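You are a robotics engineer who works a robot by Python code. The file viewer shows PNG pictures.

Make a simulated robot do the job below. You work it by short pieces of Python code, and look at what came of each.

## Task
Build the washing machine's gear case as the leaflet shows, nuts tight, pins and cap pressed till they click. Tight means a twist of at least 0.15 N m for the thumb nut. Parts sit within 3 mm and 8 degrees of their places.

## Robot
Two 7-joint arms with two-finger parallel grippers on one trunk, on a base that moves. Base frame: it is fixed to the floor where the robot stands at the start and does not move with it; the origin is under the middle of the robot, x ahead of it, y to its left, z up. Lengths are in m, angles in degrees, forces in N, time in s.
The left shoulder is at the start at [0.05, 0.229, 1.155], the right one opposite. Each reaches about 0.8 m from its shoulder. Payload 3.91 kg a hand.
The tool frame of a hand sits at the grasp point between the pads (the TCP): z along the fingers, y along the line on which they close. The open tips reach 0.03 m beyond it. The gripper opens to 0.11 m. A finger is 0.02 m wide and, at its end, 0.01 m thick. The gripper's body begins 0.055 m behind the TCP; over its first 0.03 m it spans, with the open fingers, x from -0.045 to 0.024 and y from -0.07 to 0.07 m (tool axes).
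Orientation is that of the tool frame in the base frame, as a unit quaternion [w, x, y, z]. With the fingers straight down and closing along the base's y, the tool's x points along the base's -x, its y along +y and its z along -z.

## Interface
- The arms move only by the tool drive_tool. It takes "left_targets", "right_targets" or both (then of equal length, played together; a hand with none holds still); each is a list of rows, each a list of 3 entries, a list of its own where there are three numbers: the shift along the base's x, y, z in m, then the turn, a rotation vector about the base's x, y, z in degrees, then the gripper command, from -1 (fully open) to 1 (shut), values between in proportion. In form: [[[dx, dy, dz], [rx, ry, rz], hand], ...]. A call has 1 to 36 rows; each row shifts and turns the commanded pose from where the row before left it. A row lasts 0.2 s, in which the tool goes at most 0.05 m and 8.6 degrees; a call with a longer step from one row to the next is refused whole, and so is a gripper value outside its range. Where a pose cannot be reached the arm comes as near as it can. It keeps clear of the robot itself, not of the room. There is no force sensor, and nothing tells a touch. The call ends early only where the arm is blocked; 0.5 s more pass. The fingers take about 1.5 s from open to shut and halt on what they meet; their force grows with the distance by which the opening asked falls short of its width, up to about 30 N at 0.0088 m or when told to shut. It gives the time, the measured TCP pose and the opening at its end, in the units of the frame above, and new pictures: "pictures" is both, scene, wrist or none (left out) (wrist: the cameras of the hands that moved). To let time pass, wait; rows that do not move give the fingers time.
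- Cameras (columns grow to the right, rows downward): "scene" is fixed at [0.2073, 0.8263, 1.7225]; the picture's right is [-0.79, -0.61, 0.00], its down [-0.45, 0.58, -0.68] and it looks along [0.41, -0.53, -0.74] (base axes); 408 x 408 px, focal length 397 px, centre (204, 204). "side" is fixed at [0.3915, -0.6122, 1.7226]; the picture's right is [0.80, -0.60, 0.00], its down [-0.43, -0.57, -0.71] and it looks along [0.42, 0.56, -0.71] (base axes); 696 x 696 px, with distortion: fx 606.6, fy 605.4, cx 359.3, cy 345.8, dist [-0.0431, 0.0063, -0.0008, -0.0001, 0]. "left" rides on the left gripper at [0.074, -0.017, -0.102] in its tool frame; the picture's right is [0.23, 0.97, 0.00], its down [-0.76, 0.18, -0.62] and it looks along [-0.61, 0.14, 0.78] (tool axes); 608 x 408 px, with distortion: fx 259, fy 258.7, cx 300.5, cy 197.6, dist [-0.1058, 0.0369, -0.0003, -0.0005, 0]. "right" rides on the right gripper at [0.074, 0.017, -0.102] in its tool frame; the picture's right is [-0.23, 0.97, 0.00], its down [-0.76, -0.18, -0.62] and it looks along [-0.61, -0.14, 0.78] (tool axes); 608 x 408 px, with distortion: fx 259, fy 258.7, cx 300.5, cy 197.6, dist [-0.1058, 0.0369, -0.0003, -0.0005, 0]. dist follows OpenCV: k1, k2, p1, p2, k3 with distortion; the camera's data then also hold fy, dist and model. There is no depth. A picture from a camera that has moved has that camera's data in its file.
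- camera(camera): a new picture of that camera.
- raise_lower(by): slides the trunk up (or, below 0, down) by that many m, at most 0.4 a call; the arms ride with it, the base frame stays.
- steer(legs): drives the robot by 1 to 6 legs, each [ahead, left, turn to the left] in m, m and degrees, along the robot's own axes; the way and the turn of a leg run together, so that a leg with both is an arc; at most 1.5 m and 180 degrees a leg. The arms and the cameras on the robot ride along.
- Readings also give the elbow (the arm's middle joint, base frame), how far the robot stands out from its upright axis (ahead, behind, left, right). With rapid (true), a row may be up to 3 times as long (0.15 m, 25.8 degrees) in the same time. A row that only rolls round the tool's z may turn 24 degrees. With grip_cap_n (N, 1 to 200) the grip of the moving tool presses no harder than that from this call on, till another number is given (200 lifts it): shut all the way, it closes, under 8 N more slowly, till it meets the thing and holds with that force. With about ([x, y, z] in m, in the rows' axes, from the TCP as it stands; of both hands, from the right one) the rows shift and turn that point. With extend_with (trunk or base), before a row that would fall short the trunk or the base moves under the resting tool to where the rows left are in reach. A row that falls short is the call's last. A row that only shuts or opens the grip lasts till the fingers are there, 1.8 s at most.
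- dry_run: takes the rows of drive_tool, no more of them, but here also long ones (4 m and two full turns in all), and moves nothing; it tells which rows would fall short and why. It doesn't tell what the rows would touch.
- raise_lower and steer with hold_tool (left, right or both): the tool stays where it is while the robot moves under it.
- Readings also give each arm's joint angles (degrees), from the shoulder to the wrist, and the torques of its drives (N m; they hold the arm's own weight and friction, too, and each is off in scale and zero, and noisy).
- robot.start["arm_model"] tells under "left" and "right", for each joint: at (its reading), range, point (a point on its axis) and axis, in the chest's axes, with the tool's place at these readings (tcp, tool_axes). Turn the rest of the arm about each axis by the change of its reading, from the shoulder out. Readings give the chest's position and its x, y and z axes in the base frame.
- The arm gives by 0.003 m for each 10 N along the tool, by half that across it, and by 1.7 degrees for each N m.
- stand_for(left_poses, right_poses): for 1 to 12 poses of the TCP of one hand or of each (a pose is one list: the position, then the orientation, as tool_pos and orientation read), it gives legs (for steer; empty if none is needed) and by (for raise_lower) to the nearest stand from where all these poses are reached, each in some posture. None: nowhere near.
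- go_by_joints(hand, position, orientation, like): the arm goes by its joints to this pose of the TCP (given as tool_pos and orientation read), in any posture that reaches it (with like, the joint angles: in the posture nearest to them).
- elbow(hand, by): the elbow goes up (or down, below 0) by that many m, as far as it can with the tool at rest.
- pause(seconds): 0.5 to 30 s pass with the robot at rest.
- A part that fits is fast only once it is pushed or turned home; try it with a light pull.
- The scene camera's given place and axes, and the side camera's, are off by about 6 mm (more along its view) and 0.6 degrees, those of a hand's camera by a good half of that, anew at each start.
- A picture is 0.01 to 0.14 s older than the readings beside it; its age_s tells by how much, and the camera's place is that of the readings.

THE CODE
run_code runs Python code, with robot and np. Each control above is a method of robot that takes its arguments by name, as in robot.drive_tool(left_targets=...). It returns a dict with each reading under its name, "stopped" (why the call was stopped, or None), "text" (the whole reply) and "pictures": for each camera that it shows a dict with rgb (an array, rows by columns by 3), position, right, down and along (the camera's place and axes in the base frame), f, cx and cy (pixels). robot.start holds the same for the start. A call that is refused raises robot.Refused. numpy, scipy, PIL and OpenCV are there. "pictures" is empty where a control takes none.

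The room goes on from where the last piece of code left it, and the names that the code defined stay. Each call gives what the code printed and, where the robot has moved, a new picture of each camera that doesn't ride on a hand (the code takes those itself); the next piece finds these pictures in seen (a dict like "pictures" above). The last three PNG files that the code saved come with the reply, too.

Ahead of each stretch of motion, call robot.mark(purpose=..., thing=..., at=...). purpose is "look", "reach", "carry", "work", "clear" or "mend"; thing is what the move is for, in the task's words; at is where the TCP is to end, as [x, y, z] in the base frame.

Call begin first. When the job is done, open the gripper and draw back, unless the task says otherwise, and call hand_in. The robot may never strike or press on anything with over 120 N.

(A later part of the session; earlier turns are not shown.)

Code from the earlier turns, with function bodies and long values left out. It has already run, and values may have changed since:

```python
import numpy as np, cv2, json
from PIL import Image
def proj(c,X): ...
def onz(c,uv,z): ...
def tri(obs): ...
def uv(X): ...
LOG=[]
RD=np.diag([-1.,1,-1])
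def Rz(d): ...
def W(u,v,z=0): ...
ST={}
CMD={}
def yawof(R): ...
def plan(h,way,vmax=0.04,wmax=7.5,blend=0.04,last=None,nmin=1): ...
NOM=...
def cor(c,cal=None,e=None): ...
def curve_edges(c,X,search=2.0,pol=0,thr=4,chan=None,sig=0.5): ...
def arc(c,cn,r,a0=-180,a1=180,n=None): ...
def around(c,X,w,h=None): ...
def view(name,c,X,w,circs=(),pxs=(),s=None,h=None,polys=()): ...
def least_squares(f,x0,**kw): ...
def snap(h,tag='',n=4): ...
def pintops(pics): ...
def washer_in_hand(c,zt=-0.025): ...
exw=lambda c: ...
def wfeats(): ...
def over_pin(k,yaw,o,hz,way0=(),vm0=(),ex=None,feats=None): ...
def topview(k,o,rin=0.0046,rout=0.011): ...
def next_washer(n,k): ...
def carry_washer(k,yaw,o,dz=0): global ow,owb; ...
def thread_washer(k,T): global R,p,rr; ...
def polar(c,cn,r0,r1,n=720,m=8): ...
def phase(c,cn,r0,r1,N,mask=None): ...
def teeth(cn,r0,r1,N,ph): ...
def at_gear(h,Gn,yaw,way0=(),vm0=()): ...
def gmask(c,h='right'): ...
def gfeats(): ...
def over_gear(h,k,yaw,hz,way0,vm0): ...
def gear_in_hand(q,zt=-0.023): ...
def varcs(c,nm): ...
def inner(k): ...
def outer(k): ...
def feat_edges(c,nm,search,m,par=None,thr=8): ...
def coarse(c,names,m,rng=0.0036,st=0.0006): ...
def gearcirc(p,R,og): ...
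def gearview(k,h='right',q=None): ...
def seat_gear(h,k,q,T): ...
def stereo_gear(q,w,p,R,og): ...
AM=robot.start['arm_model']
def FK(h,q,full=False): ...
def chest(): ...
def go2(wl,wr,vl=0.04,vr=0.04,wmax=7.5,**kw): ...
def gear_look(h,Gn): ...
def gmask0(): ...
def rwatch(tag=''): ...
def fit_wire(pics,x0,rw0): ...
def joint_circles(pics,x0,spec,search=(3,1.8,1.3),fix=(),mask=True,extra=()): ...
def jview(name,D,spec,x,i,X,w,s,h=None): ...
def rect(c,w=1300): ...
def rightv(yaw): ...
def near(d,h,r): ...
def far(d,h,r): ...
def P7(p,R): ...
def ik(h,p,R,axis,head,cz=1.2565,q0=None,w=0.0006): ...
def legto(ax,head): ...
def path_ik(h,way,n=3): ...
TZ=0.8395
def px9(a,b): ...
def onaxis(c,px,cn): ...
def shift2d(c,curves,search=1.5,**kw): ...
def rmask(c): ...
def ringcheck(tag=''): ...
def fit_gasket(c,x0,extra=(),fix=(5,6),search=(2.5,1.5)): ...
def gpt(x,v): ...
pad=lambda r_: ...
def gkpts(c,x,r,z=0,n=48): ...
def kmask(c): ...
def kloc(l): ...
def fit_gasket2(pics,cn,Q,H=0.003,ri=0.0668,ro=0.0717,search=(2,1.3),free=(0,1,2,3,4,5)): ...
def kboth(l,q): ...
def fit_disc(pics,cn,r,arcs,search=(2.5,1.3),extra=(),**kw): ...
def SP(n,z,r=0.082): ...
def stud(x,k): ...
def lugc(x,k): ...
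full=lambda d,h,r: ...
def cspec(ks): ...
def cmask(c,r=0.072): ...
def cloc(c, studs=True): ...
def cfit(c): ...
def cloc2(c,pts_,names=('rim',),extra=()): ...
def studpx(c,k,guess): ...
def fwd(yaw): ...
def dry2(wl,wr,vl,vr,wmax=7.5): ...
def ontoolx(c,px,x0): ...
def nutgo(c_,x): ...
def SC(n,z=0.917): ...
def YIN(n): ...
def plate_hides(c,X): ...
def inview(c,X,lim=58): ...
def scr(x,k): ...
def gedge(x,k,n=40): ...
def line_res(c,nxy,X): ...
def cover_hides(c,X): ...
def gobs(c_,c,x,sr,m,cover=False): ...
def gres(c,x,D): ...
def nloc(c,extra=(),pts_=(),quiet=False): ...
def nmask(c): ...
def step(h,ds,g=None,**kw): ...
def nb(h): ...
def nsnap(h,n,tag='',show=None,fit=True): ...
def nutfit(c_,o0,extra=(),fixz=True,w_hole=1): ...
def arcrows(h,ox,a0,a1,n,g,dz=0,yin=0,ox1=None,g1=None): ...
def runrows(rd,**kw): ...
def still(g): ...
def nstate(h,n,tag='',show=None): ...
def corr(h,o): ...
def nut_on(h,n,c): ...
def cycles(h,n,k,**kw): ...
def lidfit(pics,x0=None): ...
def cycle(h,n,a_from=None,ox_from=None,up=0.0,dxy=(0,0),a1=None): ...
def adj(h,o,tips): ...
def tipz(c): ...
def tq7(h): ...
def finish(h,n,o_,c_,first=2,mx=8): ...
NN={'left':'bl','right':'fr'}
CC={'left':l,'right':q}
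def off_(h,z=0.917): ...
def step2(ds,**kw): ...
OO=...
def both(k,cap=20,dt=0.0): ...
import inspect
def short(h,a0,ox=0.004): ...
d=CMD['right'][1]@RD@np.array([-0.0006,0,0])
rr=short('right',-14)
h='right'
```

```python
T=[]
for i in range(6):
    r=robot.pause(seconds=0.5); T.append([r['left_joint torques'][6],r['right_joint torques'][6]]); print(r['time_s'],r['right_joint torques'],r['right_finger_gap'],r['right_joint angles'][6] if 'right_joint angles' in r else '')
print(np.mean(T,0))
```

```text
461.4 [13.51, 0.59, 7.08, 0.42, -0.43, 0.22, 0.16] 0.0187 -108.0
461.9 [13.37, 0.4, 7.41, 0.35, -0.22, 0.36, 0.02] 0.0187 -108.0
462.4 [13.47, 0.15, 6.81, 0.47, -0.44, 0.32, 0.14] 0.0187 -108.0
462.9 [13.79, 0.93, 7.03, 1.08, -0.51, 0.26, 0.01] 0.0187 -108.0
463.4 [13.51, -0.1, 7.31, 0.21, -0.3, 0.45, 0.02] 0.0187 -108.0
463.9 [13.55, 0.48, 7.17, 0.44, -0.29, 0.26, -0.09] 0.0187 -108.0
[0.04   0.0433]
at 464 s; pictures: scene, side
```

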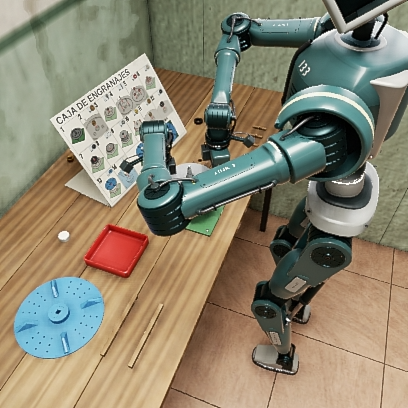

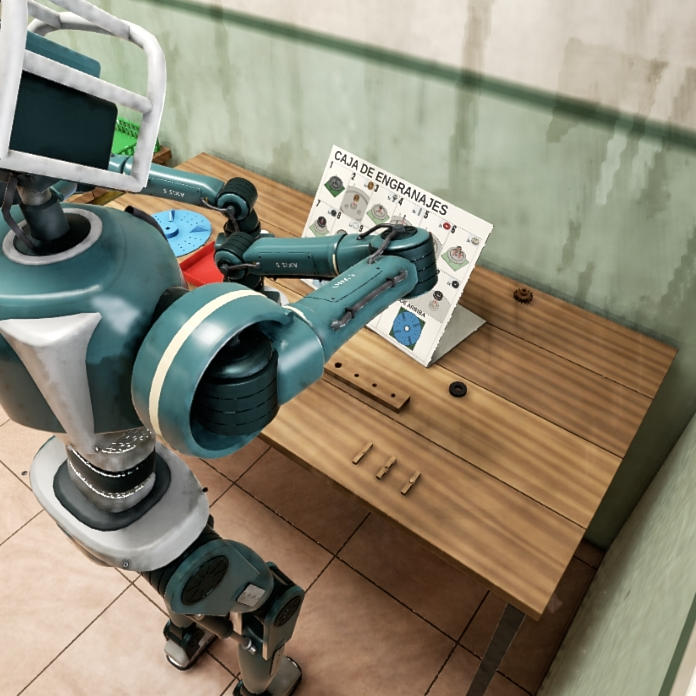

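```python
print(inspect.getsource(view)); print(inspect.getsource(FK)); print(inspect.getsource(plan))
print(robot.start['text'][:1500])
cs=robot.camera(camera='scene'); cs=cs['pictures']['scene'] if 'pictures' in cs else cs
cd=robot.camera(camera='side'); cd=cd['pictures']['side'] if 'pictures' in cd else cd
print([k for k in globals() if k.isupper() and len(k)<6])
```

```text
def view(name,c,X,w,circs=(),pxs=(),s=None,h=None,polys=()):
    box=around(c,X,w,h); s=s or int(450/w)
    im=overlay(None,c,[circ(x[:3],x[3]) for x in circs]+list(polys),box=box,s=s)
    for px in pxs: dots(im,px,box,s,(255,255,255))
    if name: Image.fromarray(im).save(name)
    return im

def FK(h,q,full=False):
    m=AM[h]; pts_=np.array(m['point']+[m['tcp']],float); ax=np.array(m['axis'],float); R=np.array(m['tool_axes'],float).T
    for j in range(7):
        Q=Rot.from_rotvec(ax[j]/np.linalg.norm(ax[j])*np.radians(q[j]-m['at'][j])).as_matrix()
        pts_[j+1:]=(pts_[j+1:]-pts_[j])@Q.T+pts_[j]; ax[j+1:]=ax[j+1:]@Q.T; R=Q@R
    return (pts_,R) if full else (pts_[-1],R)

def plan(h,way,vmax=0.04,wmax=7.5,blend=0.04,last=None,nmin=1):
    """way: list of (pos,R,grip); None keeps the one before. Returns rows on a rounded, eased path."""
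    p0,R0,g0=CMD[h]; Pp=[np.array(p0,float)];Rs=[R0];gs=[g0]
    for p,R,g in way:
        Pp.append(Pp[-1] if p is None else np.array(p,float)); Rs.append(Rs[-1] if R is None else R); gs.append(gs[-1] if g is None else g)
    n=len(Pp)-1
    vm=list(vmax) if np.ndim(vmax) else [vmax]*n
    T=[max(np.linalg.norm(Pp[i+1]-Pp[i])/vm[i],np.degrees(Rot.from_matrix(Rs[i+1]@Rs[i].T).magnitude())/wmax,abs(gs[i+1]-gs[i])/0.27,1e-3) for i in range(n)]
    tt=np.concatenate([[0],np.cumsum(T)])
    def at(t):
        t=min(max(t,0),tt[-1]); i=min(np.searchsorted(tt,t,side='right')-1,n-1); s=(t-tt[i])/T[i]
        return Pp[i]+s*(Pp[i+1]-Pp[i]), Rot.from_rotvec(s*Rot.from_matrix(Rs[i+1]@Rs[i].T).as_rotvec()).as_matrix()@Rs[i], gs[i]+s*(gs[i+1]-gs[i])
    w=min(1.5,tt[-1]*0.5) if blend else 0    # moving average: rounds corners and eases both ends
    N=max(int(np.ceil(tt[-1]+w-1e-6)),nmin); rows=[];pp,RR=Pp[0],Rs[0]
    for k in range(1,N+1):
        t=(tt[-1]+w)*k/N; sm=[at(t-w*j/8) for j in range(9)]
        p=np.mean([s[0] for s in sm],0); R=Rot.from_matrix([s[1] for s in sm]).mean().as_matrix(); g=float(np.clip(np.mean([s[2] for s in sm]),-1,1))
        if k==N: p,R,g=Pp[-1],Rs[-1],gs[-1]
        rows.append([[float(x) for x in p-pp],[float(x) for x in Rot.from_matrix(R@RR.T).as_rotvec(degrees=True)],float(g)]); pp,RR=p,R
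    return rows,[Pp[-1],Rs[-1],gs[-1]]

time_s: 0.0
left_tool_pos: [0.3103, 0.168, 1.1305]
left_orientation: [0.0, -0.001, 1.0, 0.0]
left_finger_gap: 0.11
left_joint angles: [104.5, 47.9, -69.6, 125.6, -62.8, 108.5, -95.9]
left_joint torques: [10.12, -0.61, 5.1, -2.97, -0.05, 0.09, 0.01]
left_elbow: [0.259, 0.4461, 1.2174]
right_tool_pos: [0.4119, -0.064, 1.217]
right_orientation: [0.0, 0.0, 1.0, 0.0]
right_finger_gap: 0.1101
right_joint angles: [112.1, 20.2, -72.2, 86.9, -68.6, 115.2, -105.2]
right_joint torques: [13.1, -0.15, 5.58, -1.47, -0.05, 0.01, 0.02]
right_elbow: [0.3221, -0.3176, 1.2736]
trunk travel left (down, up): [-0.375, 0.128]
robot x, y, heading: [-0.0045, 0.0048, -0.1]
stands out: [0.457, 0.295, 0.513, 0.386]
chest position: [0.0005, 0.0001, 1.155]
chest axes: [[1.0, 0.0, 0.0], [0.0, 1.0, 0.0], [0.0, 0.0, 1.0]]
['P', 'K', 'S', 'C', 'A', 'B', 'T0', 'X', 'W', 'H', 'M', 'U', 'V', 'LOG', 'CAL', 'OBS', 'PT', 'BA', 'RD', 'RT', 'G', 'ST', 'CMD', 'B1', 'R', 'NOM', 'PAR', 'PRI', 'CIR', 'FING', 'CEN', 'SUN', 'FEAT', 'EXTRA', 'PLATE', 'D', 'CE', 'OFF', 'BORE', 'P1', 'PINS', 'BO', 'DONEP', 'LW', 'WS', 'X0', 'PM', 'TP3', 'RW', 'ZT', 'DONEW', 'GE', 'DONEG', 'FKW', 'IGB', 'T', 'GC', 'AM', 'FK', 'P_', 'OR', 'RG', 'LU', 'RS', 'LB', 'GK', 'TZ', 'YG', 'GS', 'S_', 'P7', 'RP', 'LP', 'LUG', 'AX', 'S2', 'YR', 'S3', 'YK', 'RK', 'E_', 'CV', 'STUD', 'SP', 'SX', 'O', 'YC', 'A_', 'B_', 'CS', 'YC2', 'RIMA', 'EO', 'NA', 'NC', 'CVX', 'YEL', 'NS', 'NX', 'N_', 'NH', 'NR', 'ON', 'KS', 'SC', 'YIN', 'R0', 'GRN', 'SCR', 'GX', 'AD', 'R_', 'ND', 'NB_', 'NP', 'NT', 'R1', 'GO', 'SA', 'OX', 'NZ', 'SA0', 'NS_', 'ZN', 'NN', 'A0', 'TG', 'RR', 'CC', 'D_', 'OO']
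at 464 s; pictures: none, as the robot has not moved
```

```python
cs=snap('scene','fix'); cd=snap('side','fix')
ax=np.array(ST['robot x, y, heading'][:2])
view('a.png',cor(cs),np.r_[ax,0.7],130,[[*ax,0.84,0.1],[*ax,0.84,0.15],[*ax,0.84,0.2]],s=4)
view('b.png',cor(cd),np.r_[ax,0.7],190,[[*ax,0.84,0.1],[*ax,0.84,0.15],[*ax,0.84,0.2]],s=3)
```

```text
at 464 s; pictures: a.png, b.png
```

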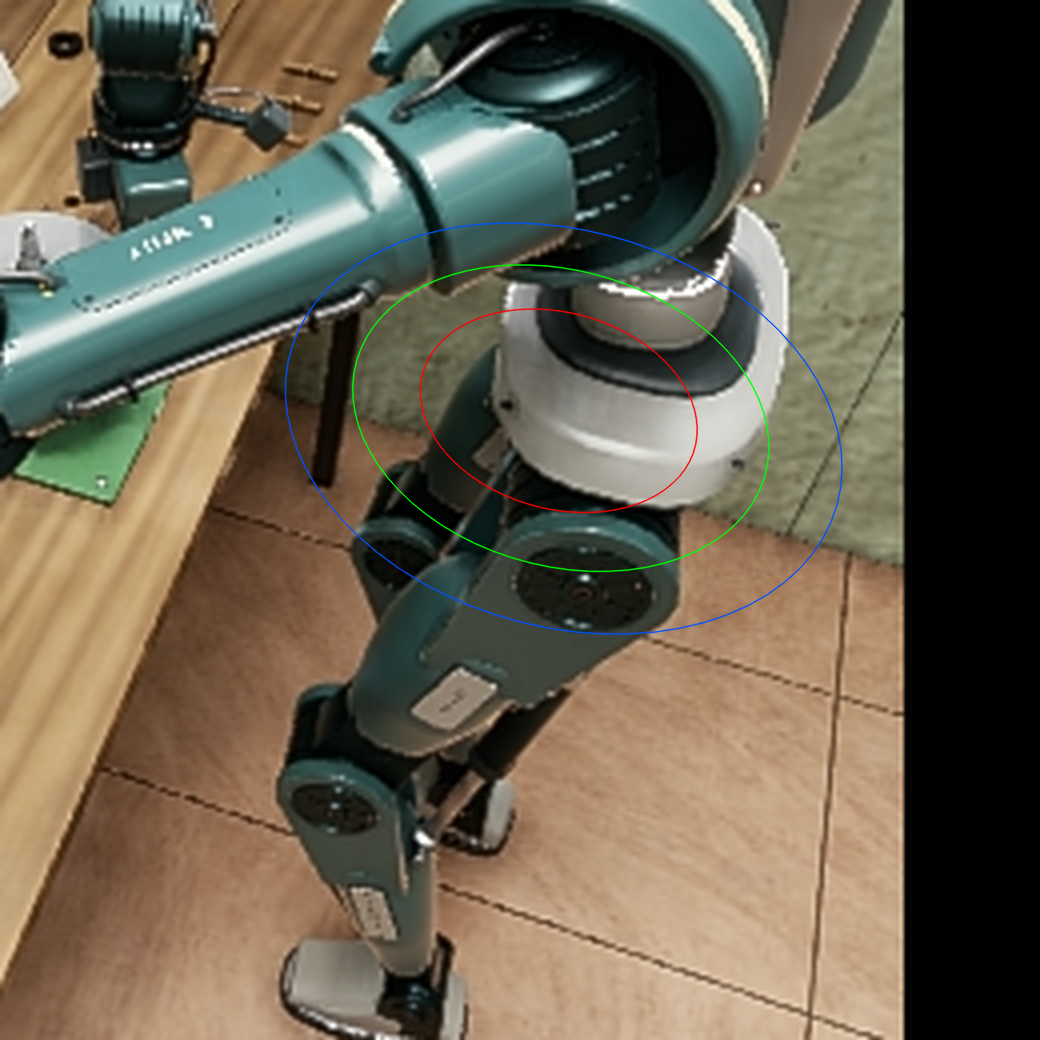

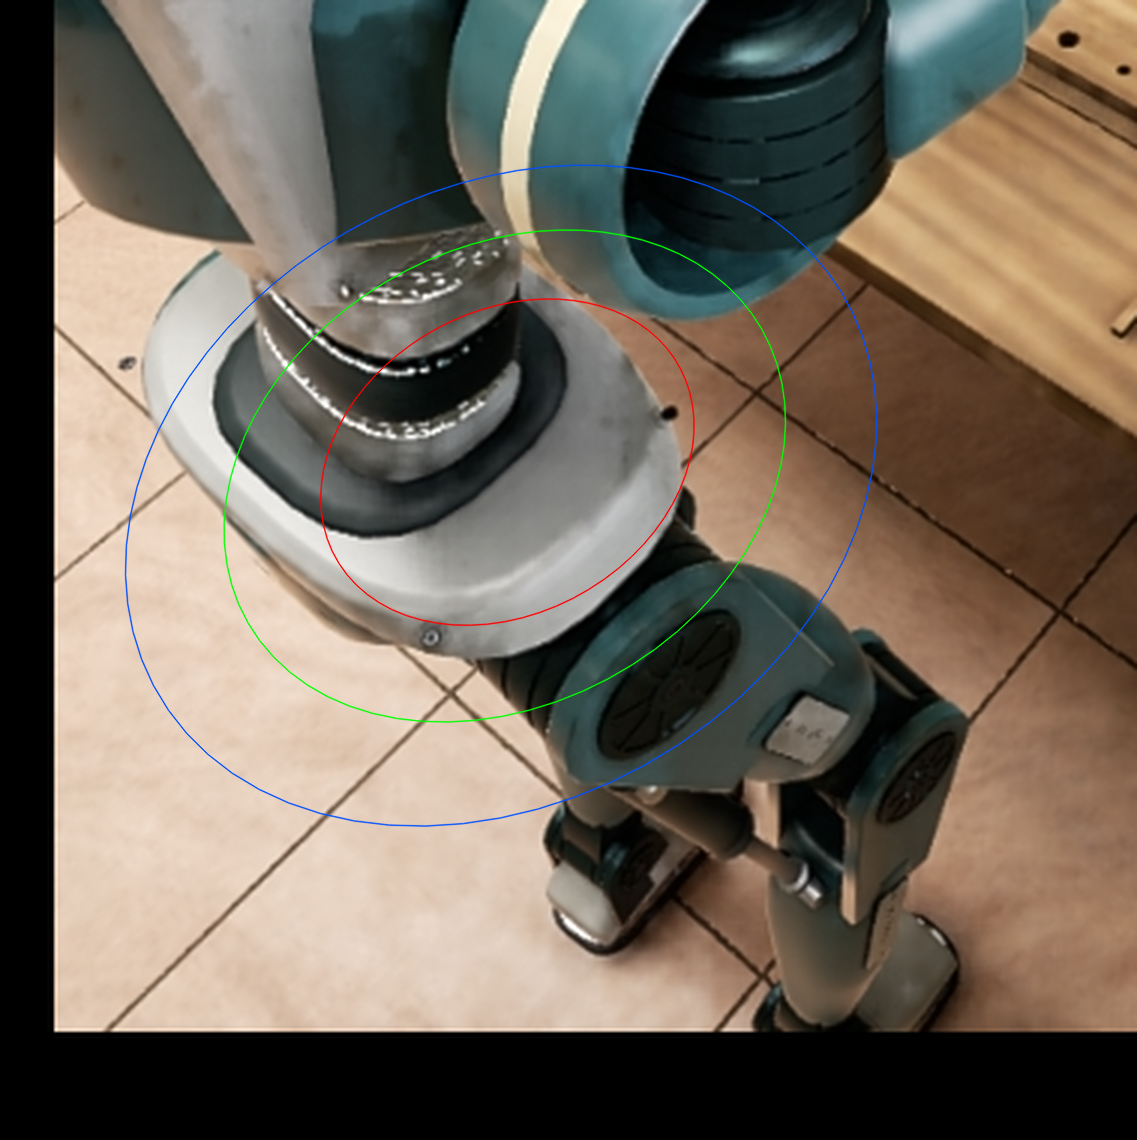

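```python
A_c,B_c=cor(cs),cor(cd)
ba=around(A_c,np.r_[ax,0.7],130,None); bb=around(B_c,np.r_[ax,0.7],190,None); print(ba,bb)
Rb=Rz(ST['robot x, y, heading'][2]); o3=np.r_[ax,0]
def symtri(pa,pb):
    pa=np.array(ba[:2])+np.array(pa)/4; pb=np.array(bb[:2])+np.array(pb)/3
    f=lambda x:np.r_[np.ravel(proj(A_c,o3+Rb@x))-pa,np.ravel(proj(B_c,o3+Rb@(x*[1,-1,1])))-pb]
    s=least_squares(f,[0,0.15,0.8]); return s.x.round(3),s.fun.round(1)
print('hip',symtri((583,592),(672,688)))
print('knee',symtri((335,810),(915,778)))
print('bolt front',symtri((507,403),(668,412)))
print('bolt back',symtri((738,463),(431,637)))
print('plate',symtri((455,698),(808,728)))
```

```text
(182, 110, 442, 370) (-18, 352, 361, 732)
hip (array([-0.044,  0.177,  0.86 ]), array([ 0.1,  0.2, -0. , -0.1]))
knee (array([0.082, 0.177, 0.476]), array([-0.2, -0.3,  0. ,  0.2]))
bolt front (array([0.034, 0.118, 0.952]), array([ 0.2,  0.5, -0. , -0.3]))
bolt back (array([-0.109,  0.118,  0.954]), array([ 0.1,  0.2, -0. , -0.1]))
plate (array([0.014, 0.185, 0.707]), array([-0., -0.,  0.,  0.]))
at 464 s; pictures: none, as the robot has not moved
```

```python
BL,BR,TL,TR=W(0.9955,0.095,TZ),W(0.93,-0.322,TZ),W(1.141,0.073,1.108),W(1.077,-0.345,1.108)
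def rect(c,Wd=1400,Ht=1020):
    s,t=np.meshgrid(np.linspace(0,1,Wd),np.linspace(0,1,Ht)); X_=(TL[None,None]*(1-s[...,None])+TR*s[...,None])*(1-t[...,None])+(BL*(1-s[...,None])+BR*s[...,None])*t[...,None]
    u_=proj(cor(c),X_.reshape(-1,3)).reshape(Ht,Wd,2).astype(np.float32)
    return cv2.remap(np.clip(c['rgb'],0,255).astype(np.uint8),u_[...,0],u_[...,1],cv2.INTER_CUBIC)
best=[]
mid=0.25*(BL+BR)+0.25*(TL+TR); low=0.7*0.5*(BL+BR)+0.3*0.5*(TL+TR)
for c in LOG:
    if c['cam'] in NOM:
        cc=cor(c)
        if inview(cc,low[None],50)[0]: best.append((round(float(np.linalg.norm(cc['position']-low)),3),c['i'],c['tag']))
print(sorted(best)[:15])
Image.fromarray(rect(LOG[2])).save('a.png')
Image.fromarray(rect(LOG[sorted(best)[0][1]])).save('b.png')
```

```text
[(0.29, 22, 'sun_at'), (0.29, 23, 'sun_grip'), (0.293, 32, 'pin1_at'), (0.301, 59, 'pin_press'), (0.302, 61, 'pin_pull'), (0.302, 68, 'pins_side'), (0.302, 71, ''), (0.302, 73, ''), (0.302, 75, 'pins_side'), (0.306, 57, ''), (0.309, 30, 'pin1_pre'), (0.309, 45, 'pin_at'), (0.309, 111, 'gear_down'), (0.313, 55, 'pin_over'), (0.313, 103, 'gear_down')]
at 464 s; pictures: a.png, b.png
```

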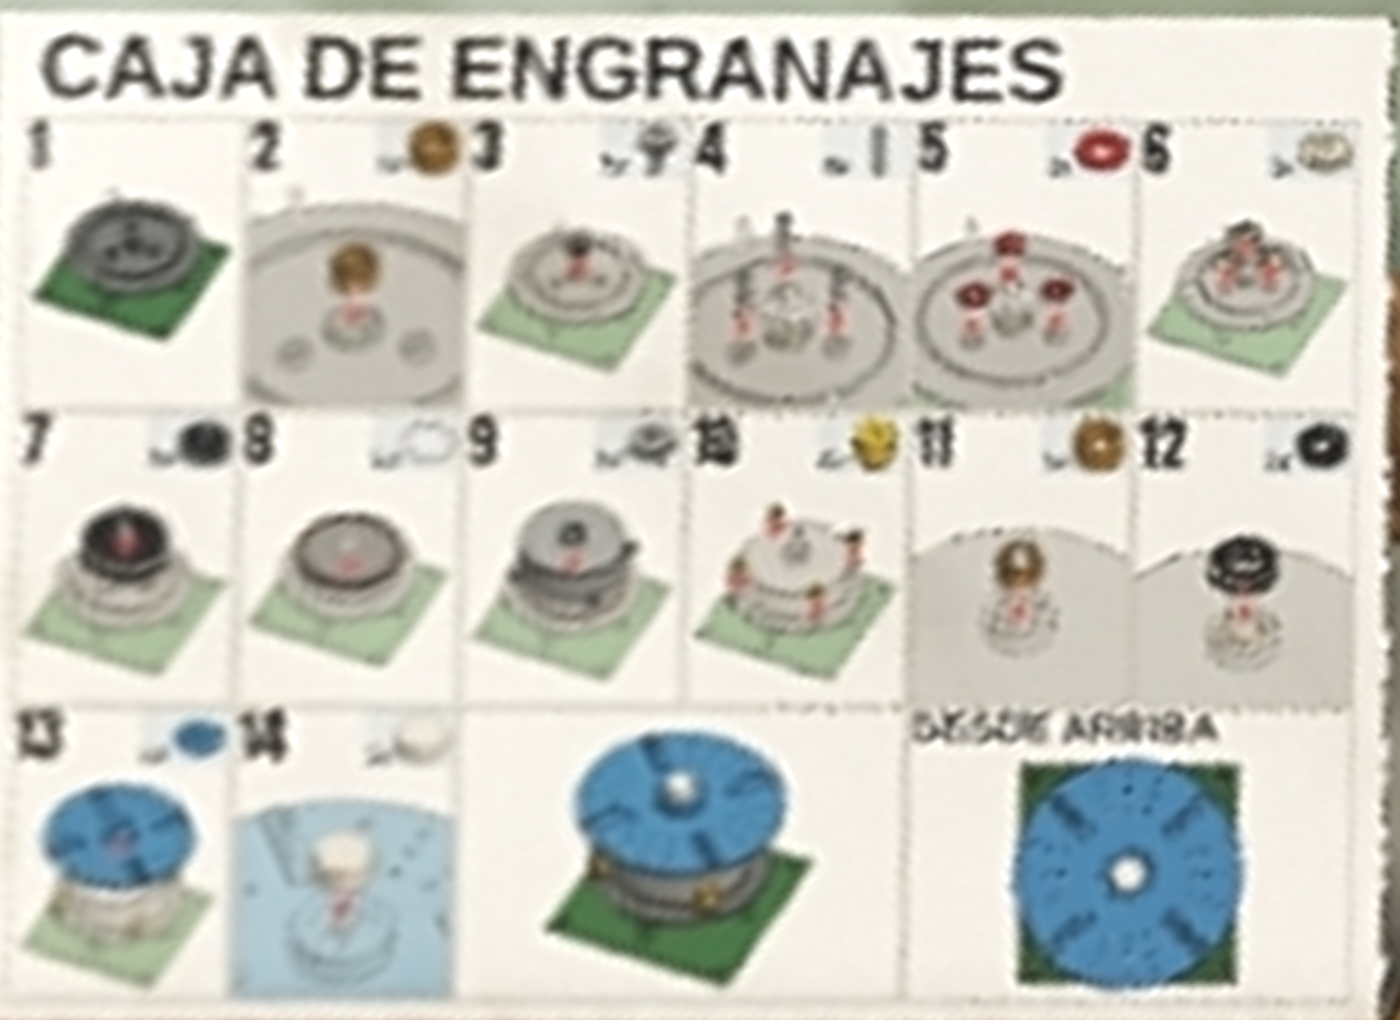

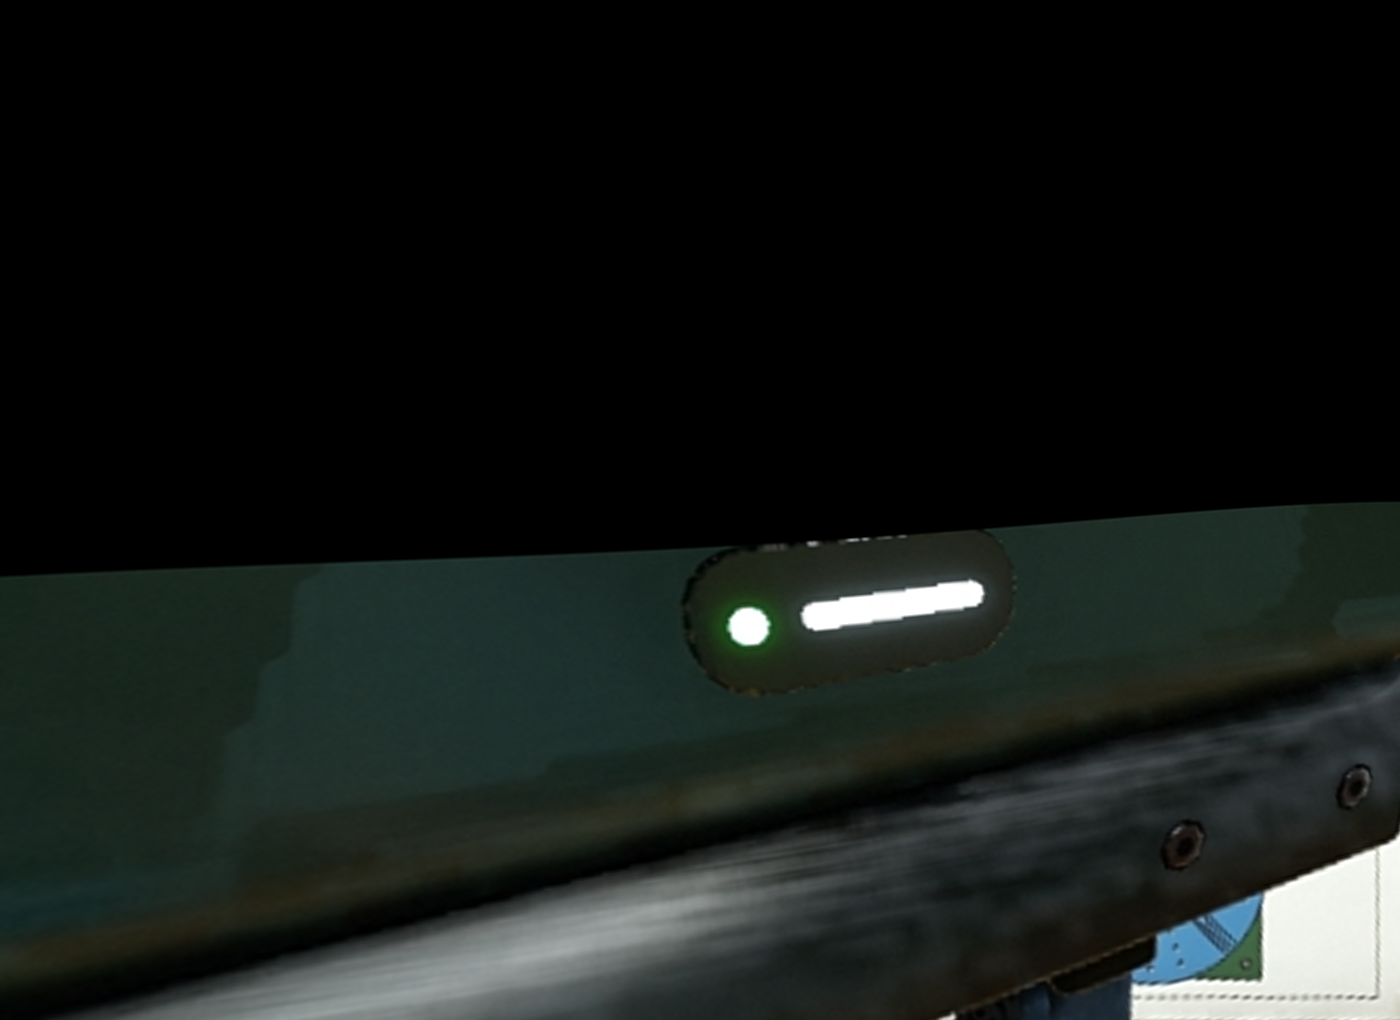

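```python
def lp(s,t): return (TL*(1-s)+TR*s)*(1-t)+(BL*(1-s)+BR*s)*t
def cellscore(s0,s1,t0,t1):
    out=[]
    P3=np.array([lp(s,t) for s in np.linspace(s0,s1,7) for t in np.linspace(t0,t1,7)])
    for c in LOG:
        if c['cam'] in NOM:
            cc=cor(c)
            if inview(cc,P3,60).mean()>0.9:
                u_=proj(cc,P3); ui=np.clip(u_.astype(int),0,[607,407]); w=(c['rgb'][ui[:,1],ui[:,0]].min(-1)>140).mean()
                if w>0.65: out.append((int(cv2.contourArea(cv2.convexHull(u_.astype(np.float32)))),c['i'],c['tag'],round(w,2)))
    return sorted(out)[::-1][:6]
s1=cellscore(0.66,0.97,0.42,0.68); print(s1); s2=cellscore(0.02,0.33,0.7,0.97); print(s2)
if s1: Image.fromarray(rect(LOG[s1[0][1]])).save('a.png')
if s2: Image.fromarray(rect(LOG[s2[0][1]])).save('b.png')
SEAL=np.array([0.988,-0.126,0.848]); o=[]
for c in LOG:
    if c['cam'] in NOM:
        cc=cor(c)
        if inview(cc,SEAL[None],58)[0]: o.append((round(float(np.linalg.norm(cc['position']-SEAL)),3),c['i'],c['tag']))
print(sorted(o)[:20])
```

```text
[(3450, 7, 's2', np.float64(0.96))]
[(16361, 221, 'tw', np.float64(0.82)), (16317, 223, 'tw', np.float64(0.86)), (16278, 201, 'tw', np.float64(0.86)), (16248, 215, 'tw', np.float64(0.84)), (16248, 207, 'tw', np.float64(0.8)), (16073, 195, 'tw', np.float64(0.82))]
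[(0.238, 54, 'pin_at'), (0.255, 105, 'gear_at'), (0.26, 45, 'pin_at'), (0.282, 32, 'pin1_at'), (0.311, 22, 'sun_at'), (0.311, 23, 'sun_grip'), (0.311, 30, 'pin1_pre'), (0.321, 66, 'wash_at'), (0.324, 67, 'wash_grip'), (0.324, 82, 'wash_at'), (0.332, 75, 'pins_side'), (0.333, 68, 'pins_side'), (0.333, 71, ''), (0.333, 73, ''), (0.333, 96, 'gear_at'), (0.335, 89, 'wash_at'), (0.348, 114, 'watch'), (0.348, 116, ''), (0.348, 120, ''), (0.348, 122, '')]
at 464 s; pictures: a.png, b.png
```

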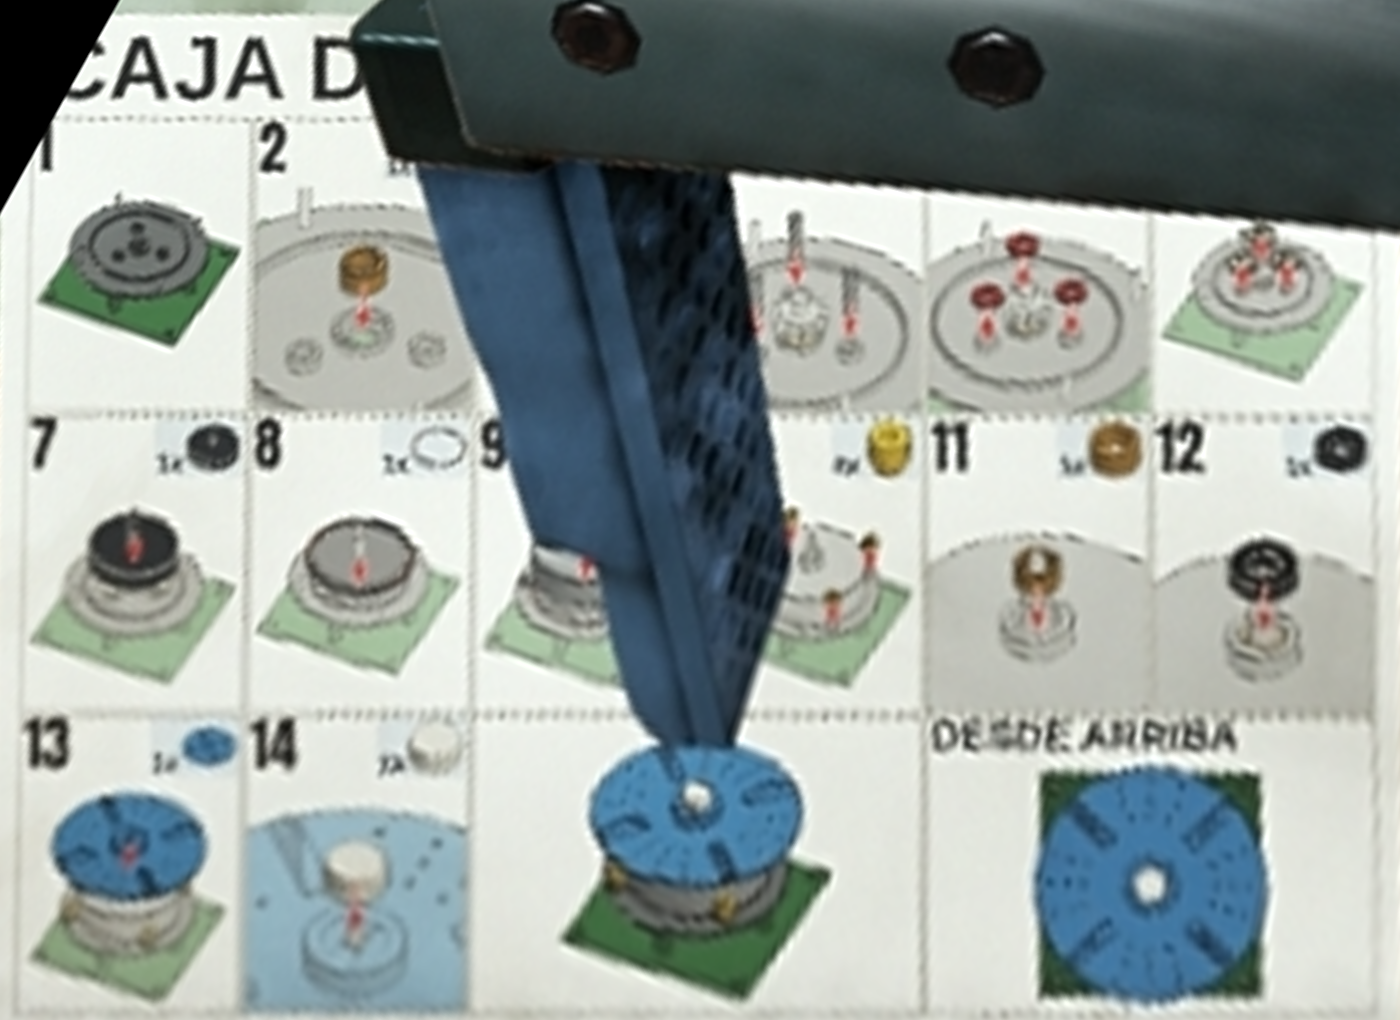

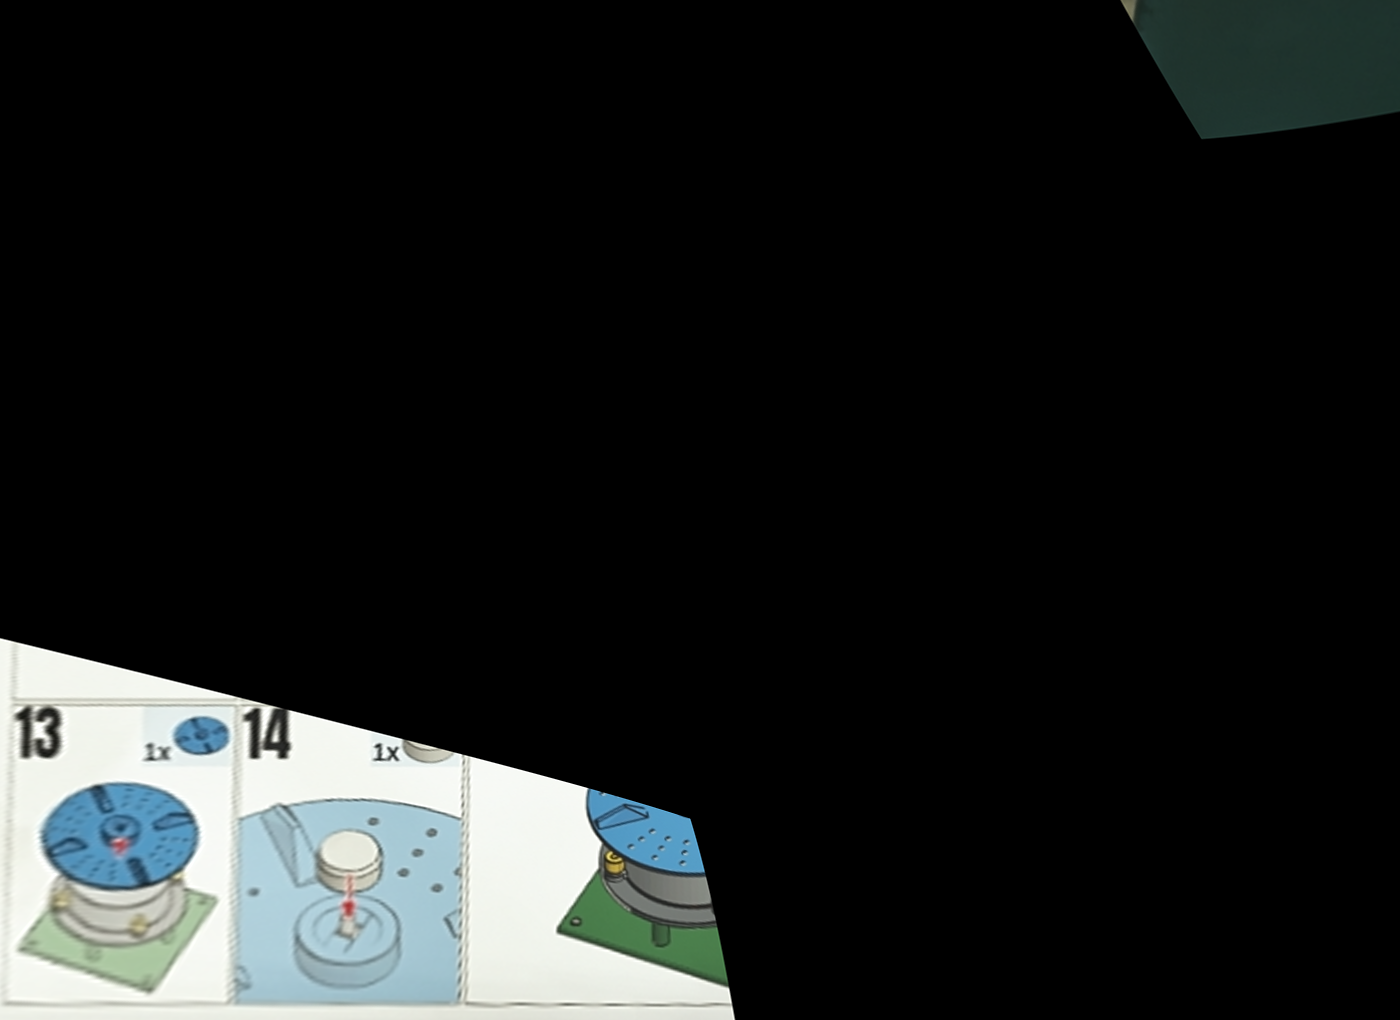

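```python
print(AM['left']['range'],AM['left']['point'],AM['left']['tcp'],AM['left']['at'])
B2=W(1.235,-0.042,TZ+0.006)
ims=[view(None,cor(c),B2,14,[[*B2[:2],TZ,0.011],[*B2[:2],TZ+0.0115,0.011]],s=14) for c in(cs,LOG[8],LOG[10])]
ims2=[view(None,cor(c),SEAL,28,[[*SEAL[:2],TZ,0.017],[*SEAL,0.017],[*SEAL,0.007]],s=7) for c in(cd,LOG[139],LOG[141])]
Image.fromarray(np.vstack([np.hstack(ims),np.hstack(ims2)])).save('a.png')
```

```text
[[-66.0, 170.0], [-23.0, 147.0], [-147.0, 147.0], [2.0, 144.0], [-164.0, 164.0], [-115.0, 115.0], [-172.0, 172.0]] [[0.05, 0.1646, 0.0], [0.05, 0.229, 0.0], [0.1104, 0.298, 0.0156], [0.263, 0.4464, 0.0622], [0.2898, 0.3606, 0.1015], [0.3099, 0.1683, 0.1664], [0.3099, 0.1683, 0.1114]] [0.31, 0.1681, -0.0236] [104.48, 47.89, -69.58, 125.6, -62.76, 108.52, -95.89]
at 464 s; pictures: a.png
```

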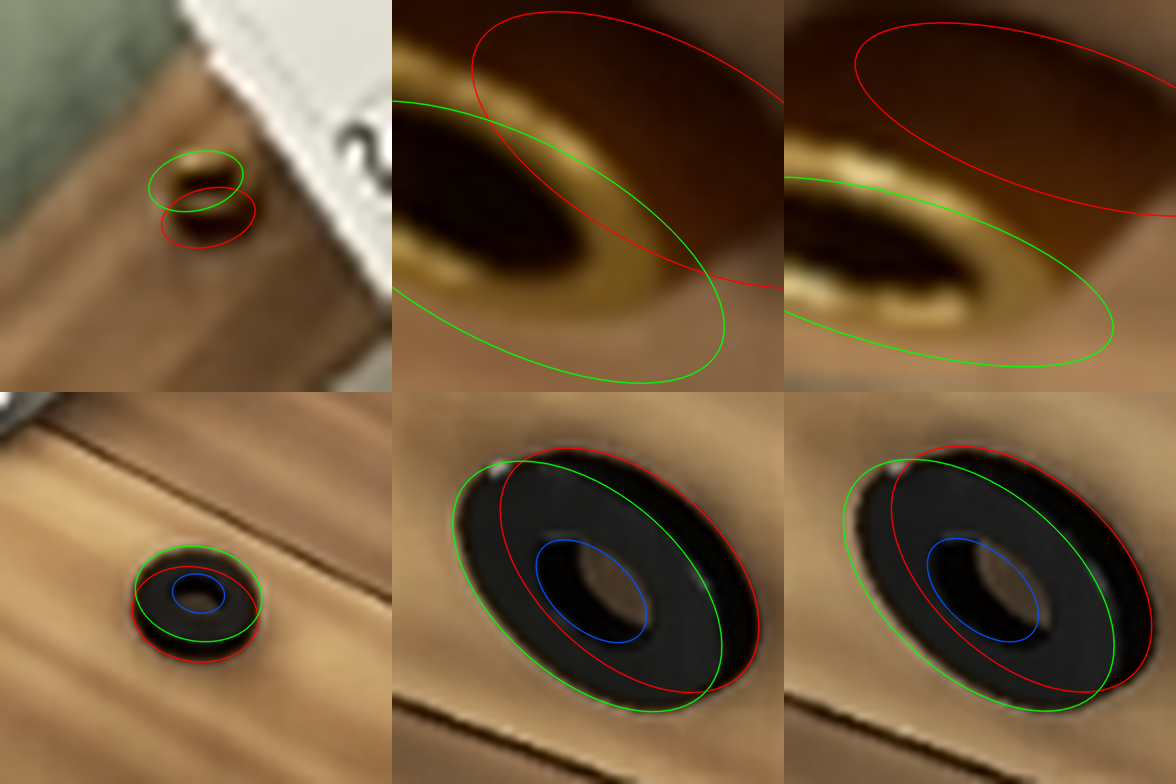

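```python
for i in range(8,14): print(i,uv(LOG[i]['cp']).round(3),LOG[i]['cp'][2].round(3),round(yawof(LOG[i]['cR'])),LOG[i]['cR'][:,2].round(2))
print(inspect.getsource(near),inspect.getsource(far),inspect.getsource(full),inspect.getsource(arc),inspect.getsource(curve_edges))
ims=[view(None,cor(LOG[i]),B2,30,[[*B2[:2],TZ,0.011],[*B2[:2],TZ+0.0115,0.011],[*B2[:2],TZ+0.0115,0.007]],s=6) for i in(8,9,10,11,12,13)]
Image.fromarray(np.vstack([np.hstack(ims[:3]),np.hstack(ims[3:])])).save('a.png')
Image.fromarray(np.clip(LOG[8]['rgb'],0,255).astype(np.uint8)).resize((1216,816)).save('b.png')
```

```text
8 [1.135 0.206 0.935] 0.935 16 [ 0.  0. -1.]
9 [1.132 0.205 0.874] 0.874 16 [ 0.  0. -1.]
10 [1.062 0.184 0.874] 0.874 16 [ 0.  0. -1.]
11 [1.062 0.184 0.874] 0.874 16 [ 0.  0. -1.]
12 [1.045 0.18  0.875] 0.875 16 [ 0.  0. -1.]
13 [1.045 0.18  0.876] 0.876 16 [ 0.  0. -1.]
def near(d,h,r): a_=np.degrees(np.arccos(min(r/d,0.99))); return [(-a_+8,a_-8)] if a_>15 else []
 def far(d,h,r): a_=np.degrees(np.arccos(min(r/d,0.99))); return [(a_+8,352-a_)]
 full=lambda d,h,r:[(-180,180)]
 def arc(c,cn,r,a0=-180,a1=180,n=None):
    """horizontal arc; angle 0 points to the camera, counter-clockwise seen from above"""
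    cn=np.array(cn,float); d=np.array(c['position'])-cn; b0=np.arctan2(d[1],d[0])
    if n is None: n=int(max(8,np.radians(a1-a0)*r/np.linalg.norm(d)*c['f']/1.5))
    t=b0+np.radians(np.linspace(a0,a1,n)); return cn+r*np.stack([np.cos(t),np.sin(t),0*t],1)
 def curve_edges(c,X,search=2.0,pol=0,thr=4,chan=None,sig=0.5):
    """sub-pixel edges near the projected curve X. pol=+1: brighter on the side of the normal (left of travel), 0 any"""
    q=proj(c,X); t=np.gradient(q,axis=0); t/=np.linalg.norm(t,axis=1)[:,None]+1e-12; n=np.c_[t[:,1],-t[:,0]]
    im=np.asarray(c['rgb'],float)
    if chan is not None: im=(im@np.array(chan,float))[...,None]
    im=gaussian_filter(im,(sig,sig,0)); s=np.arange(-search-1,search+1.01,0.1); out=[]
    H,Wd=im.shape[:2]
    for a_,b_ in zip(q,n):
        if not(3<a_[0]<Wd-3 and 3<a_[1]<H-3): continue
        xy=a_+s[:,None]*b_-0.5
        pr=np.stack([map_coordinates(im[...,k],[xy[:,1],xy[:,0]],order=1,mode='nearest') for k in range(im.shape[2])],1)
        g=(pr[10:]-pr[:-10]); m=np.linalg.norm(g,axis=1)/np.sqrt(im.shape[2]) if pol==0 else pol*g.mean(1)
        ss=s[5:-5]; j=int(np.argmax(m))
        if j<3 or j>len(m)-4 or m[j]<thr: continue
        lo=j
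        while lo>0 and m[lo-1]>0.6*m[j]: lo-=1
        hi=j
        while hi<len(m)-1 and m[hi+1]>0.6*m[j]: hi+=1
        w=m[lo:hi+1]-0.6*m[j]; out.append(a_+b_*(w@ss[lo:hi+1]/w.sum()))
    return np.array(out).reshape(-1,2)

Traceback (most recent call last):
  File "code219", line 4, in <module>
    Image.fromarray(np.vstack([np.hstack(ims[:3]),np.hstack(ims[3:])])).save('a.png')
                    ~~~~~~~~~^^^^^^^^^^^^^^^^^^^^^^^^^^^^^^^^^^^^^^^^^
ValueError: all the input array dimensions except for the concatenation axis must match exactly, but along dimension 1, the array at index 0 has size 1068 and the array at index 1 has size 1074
at 464 s; pictures: none, as the robot has not moved
```

```python
def mosaic(name,ims,nc):
    H_=max(i.shape[0] for i in ims); W_=max(i.shape[1] for i in ims); nr=-(-len(ims)//nc); o=np.zeros((H_*nr,W_*nc,3),np.uint8)
    for k,i in enumerate(ims): o[k//nc*H_:k//nc*H_+i.shape[0],k%nc*W_:k%nc*W_+i.shape[1]]=i
    Image.fromarray(o).save(name)
mosaic('a.png',ims,3)
Image.fromarray(np.clip(LOG[10]['rgb'],0,255).astype(np.uint8)).resize((1216,816)).save('b.png')
```

```text
at 464 s; pictures: a.png, b.png
```

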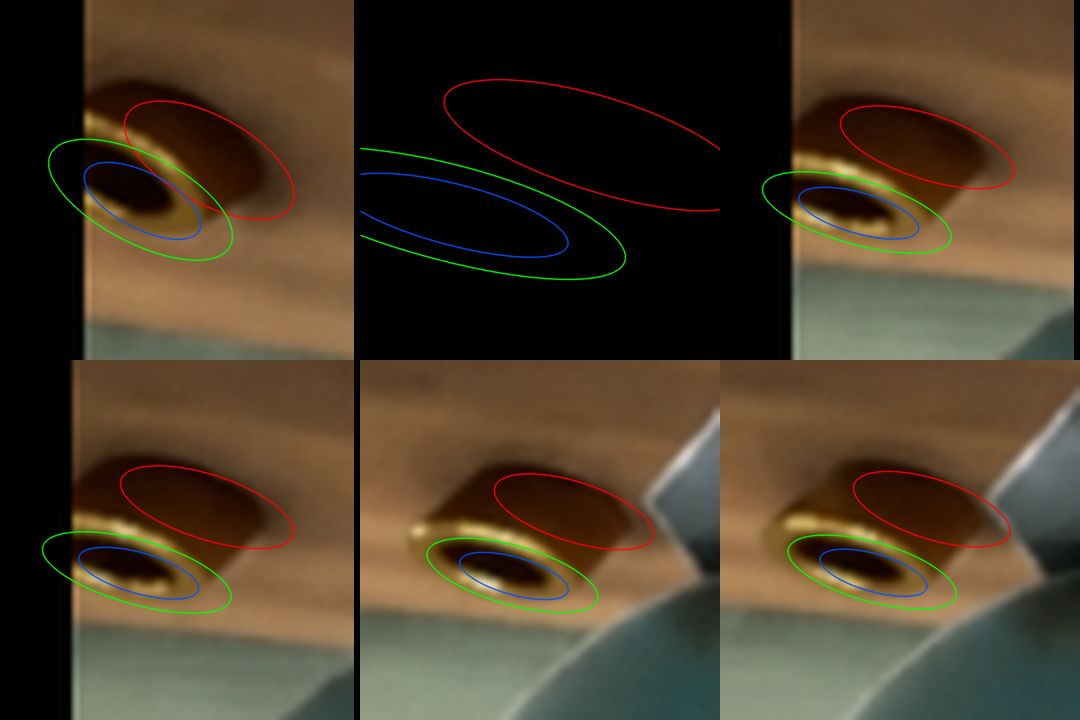

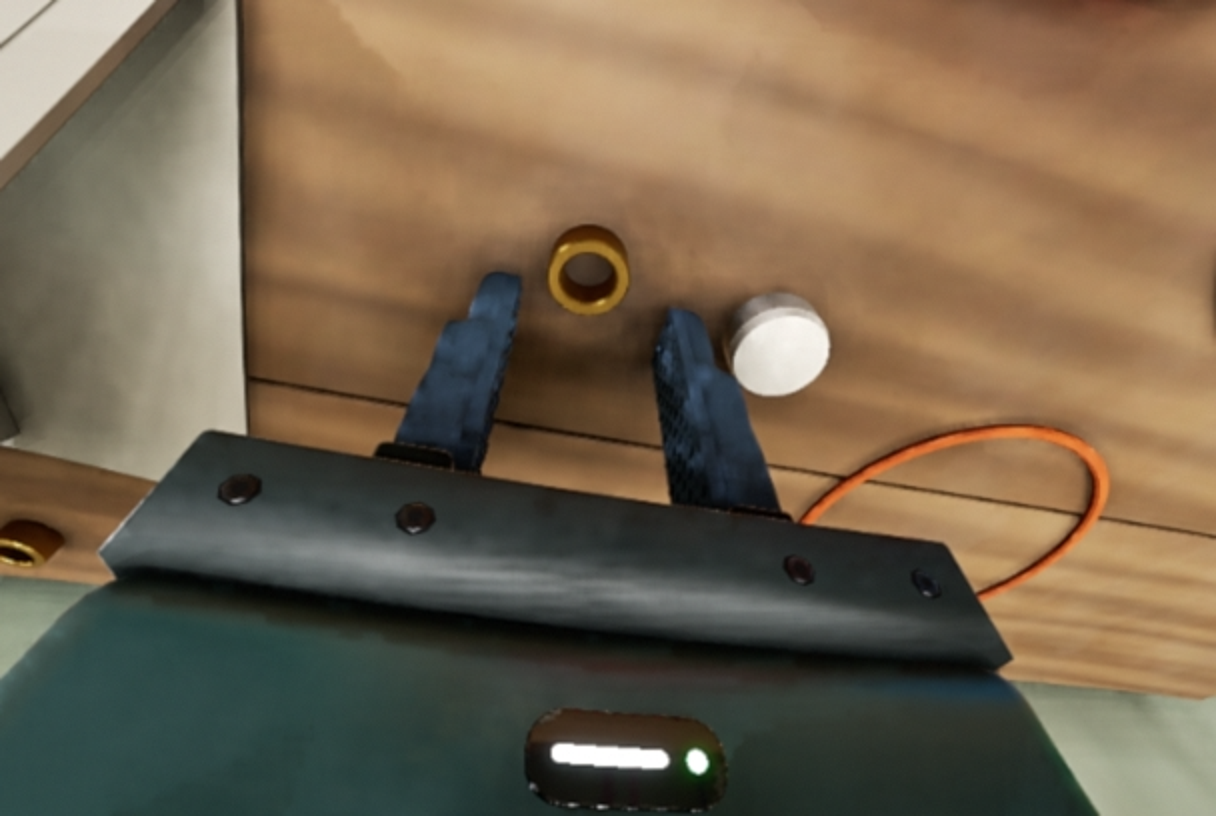

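```python
def crop(c,box,s): return np.array(Image.fromarray(np.clip(c['rgb'],0,255).astype(np.uint8)).crop(box).resize(((box[2]-box[0])*s,(box[3]-box[1])*s),Image.BICUBIC))
mosaic('a.png',[crop(LOG[i],(0,60,150,340),3) for i in(8,10,12)],3)
mosaic('b.png',[crop(cs,(40,100,140,220),6),crop(LOG[2],(400,230,550,400),4)],2)
B2n,res=tri([(cor(LOG[12]),np.array(around(cor(LOG[12]),B2,30)[:2])+np.array([505-360,568-360])/6),(cor(cs),np.array(around(cor(cs),B2,14)[:2])+np.array([200,180])/14)]); print(uv(B2n),B2n,res)
X_=onz(cor(LOG[12]),np.array(around(cor(LOG[12]),B2,30)[:2])+np.array([500-360,567-360])/6,TZ+0.0115); print(uv(X_))
```

```text
[ 1.2356 -0.0443  0.8496] [1.1984 0.3042 0.8496] [array([0.5, 0.1]), array([ 0.1, -0.1])]
[ 1.2324 -0.043   0.851 ]
at 464 s; pictures: a.png, b.png
```

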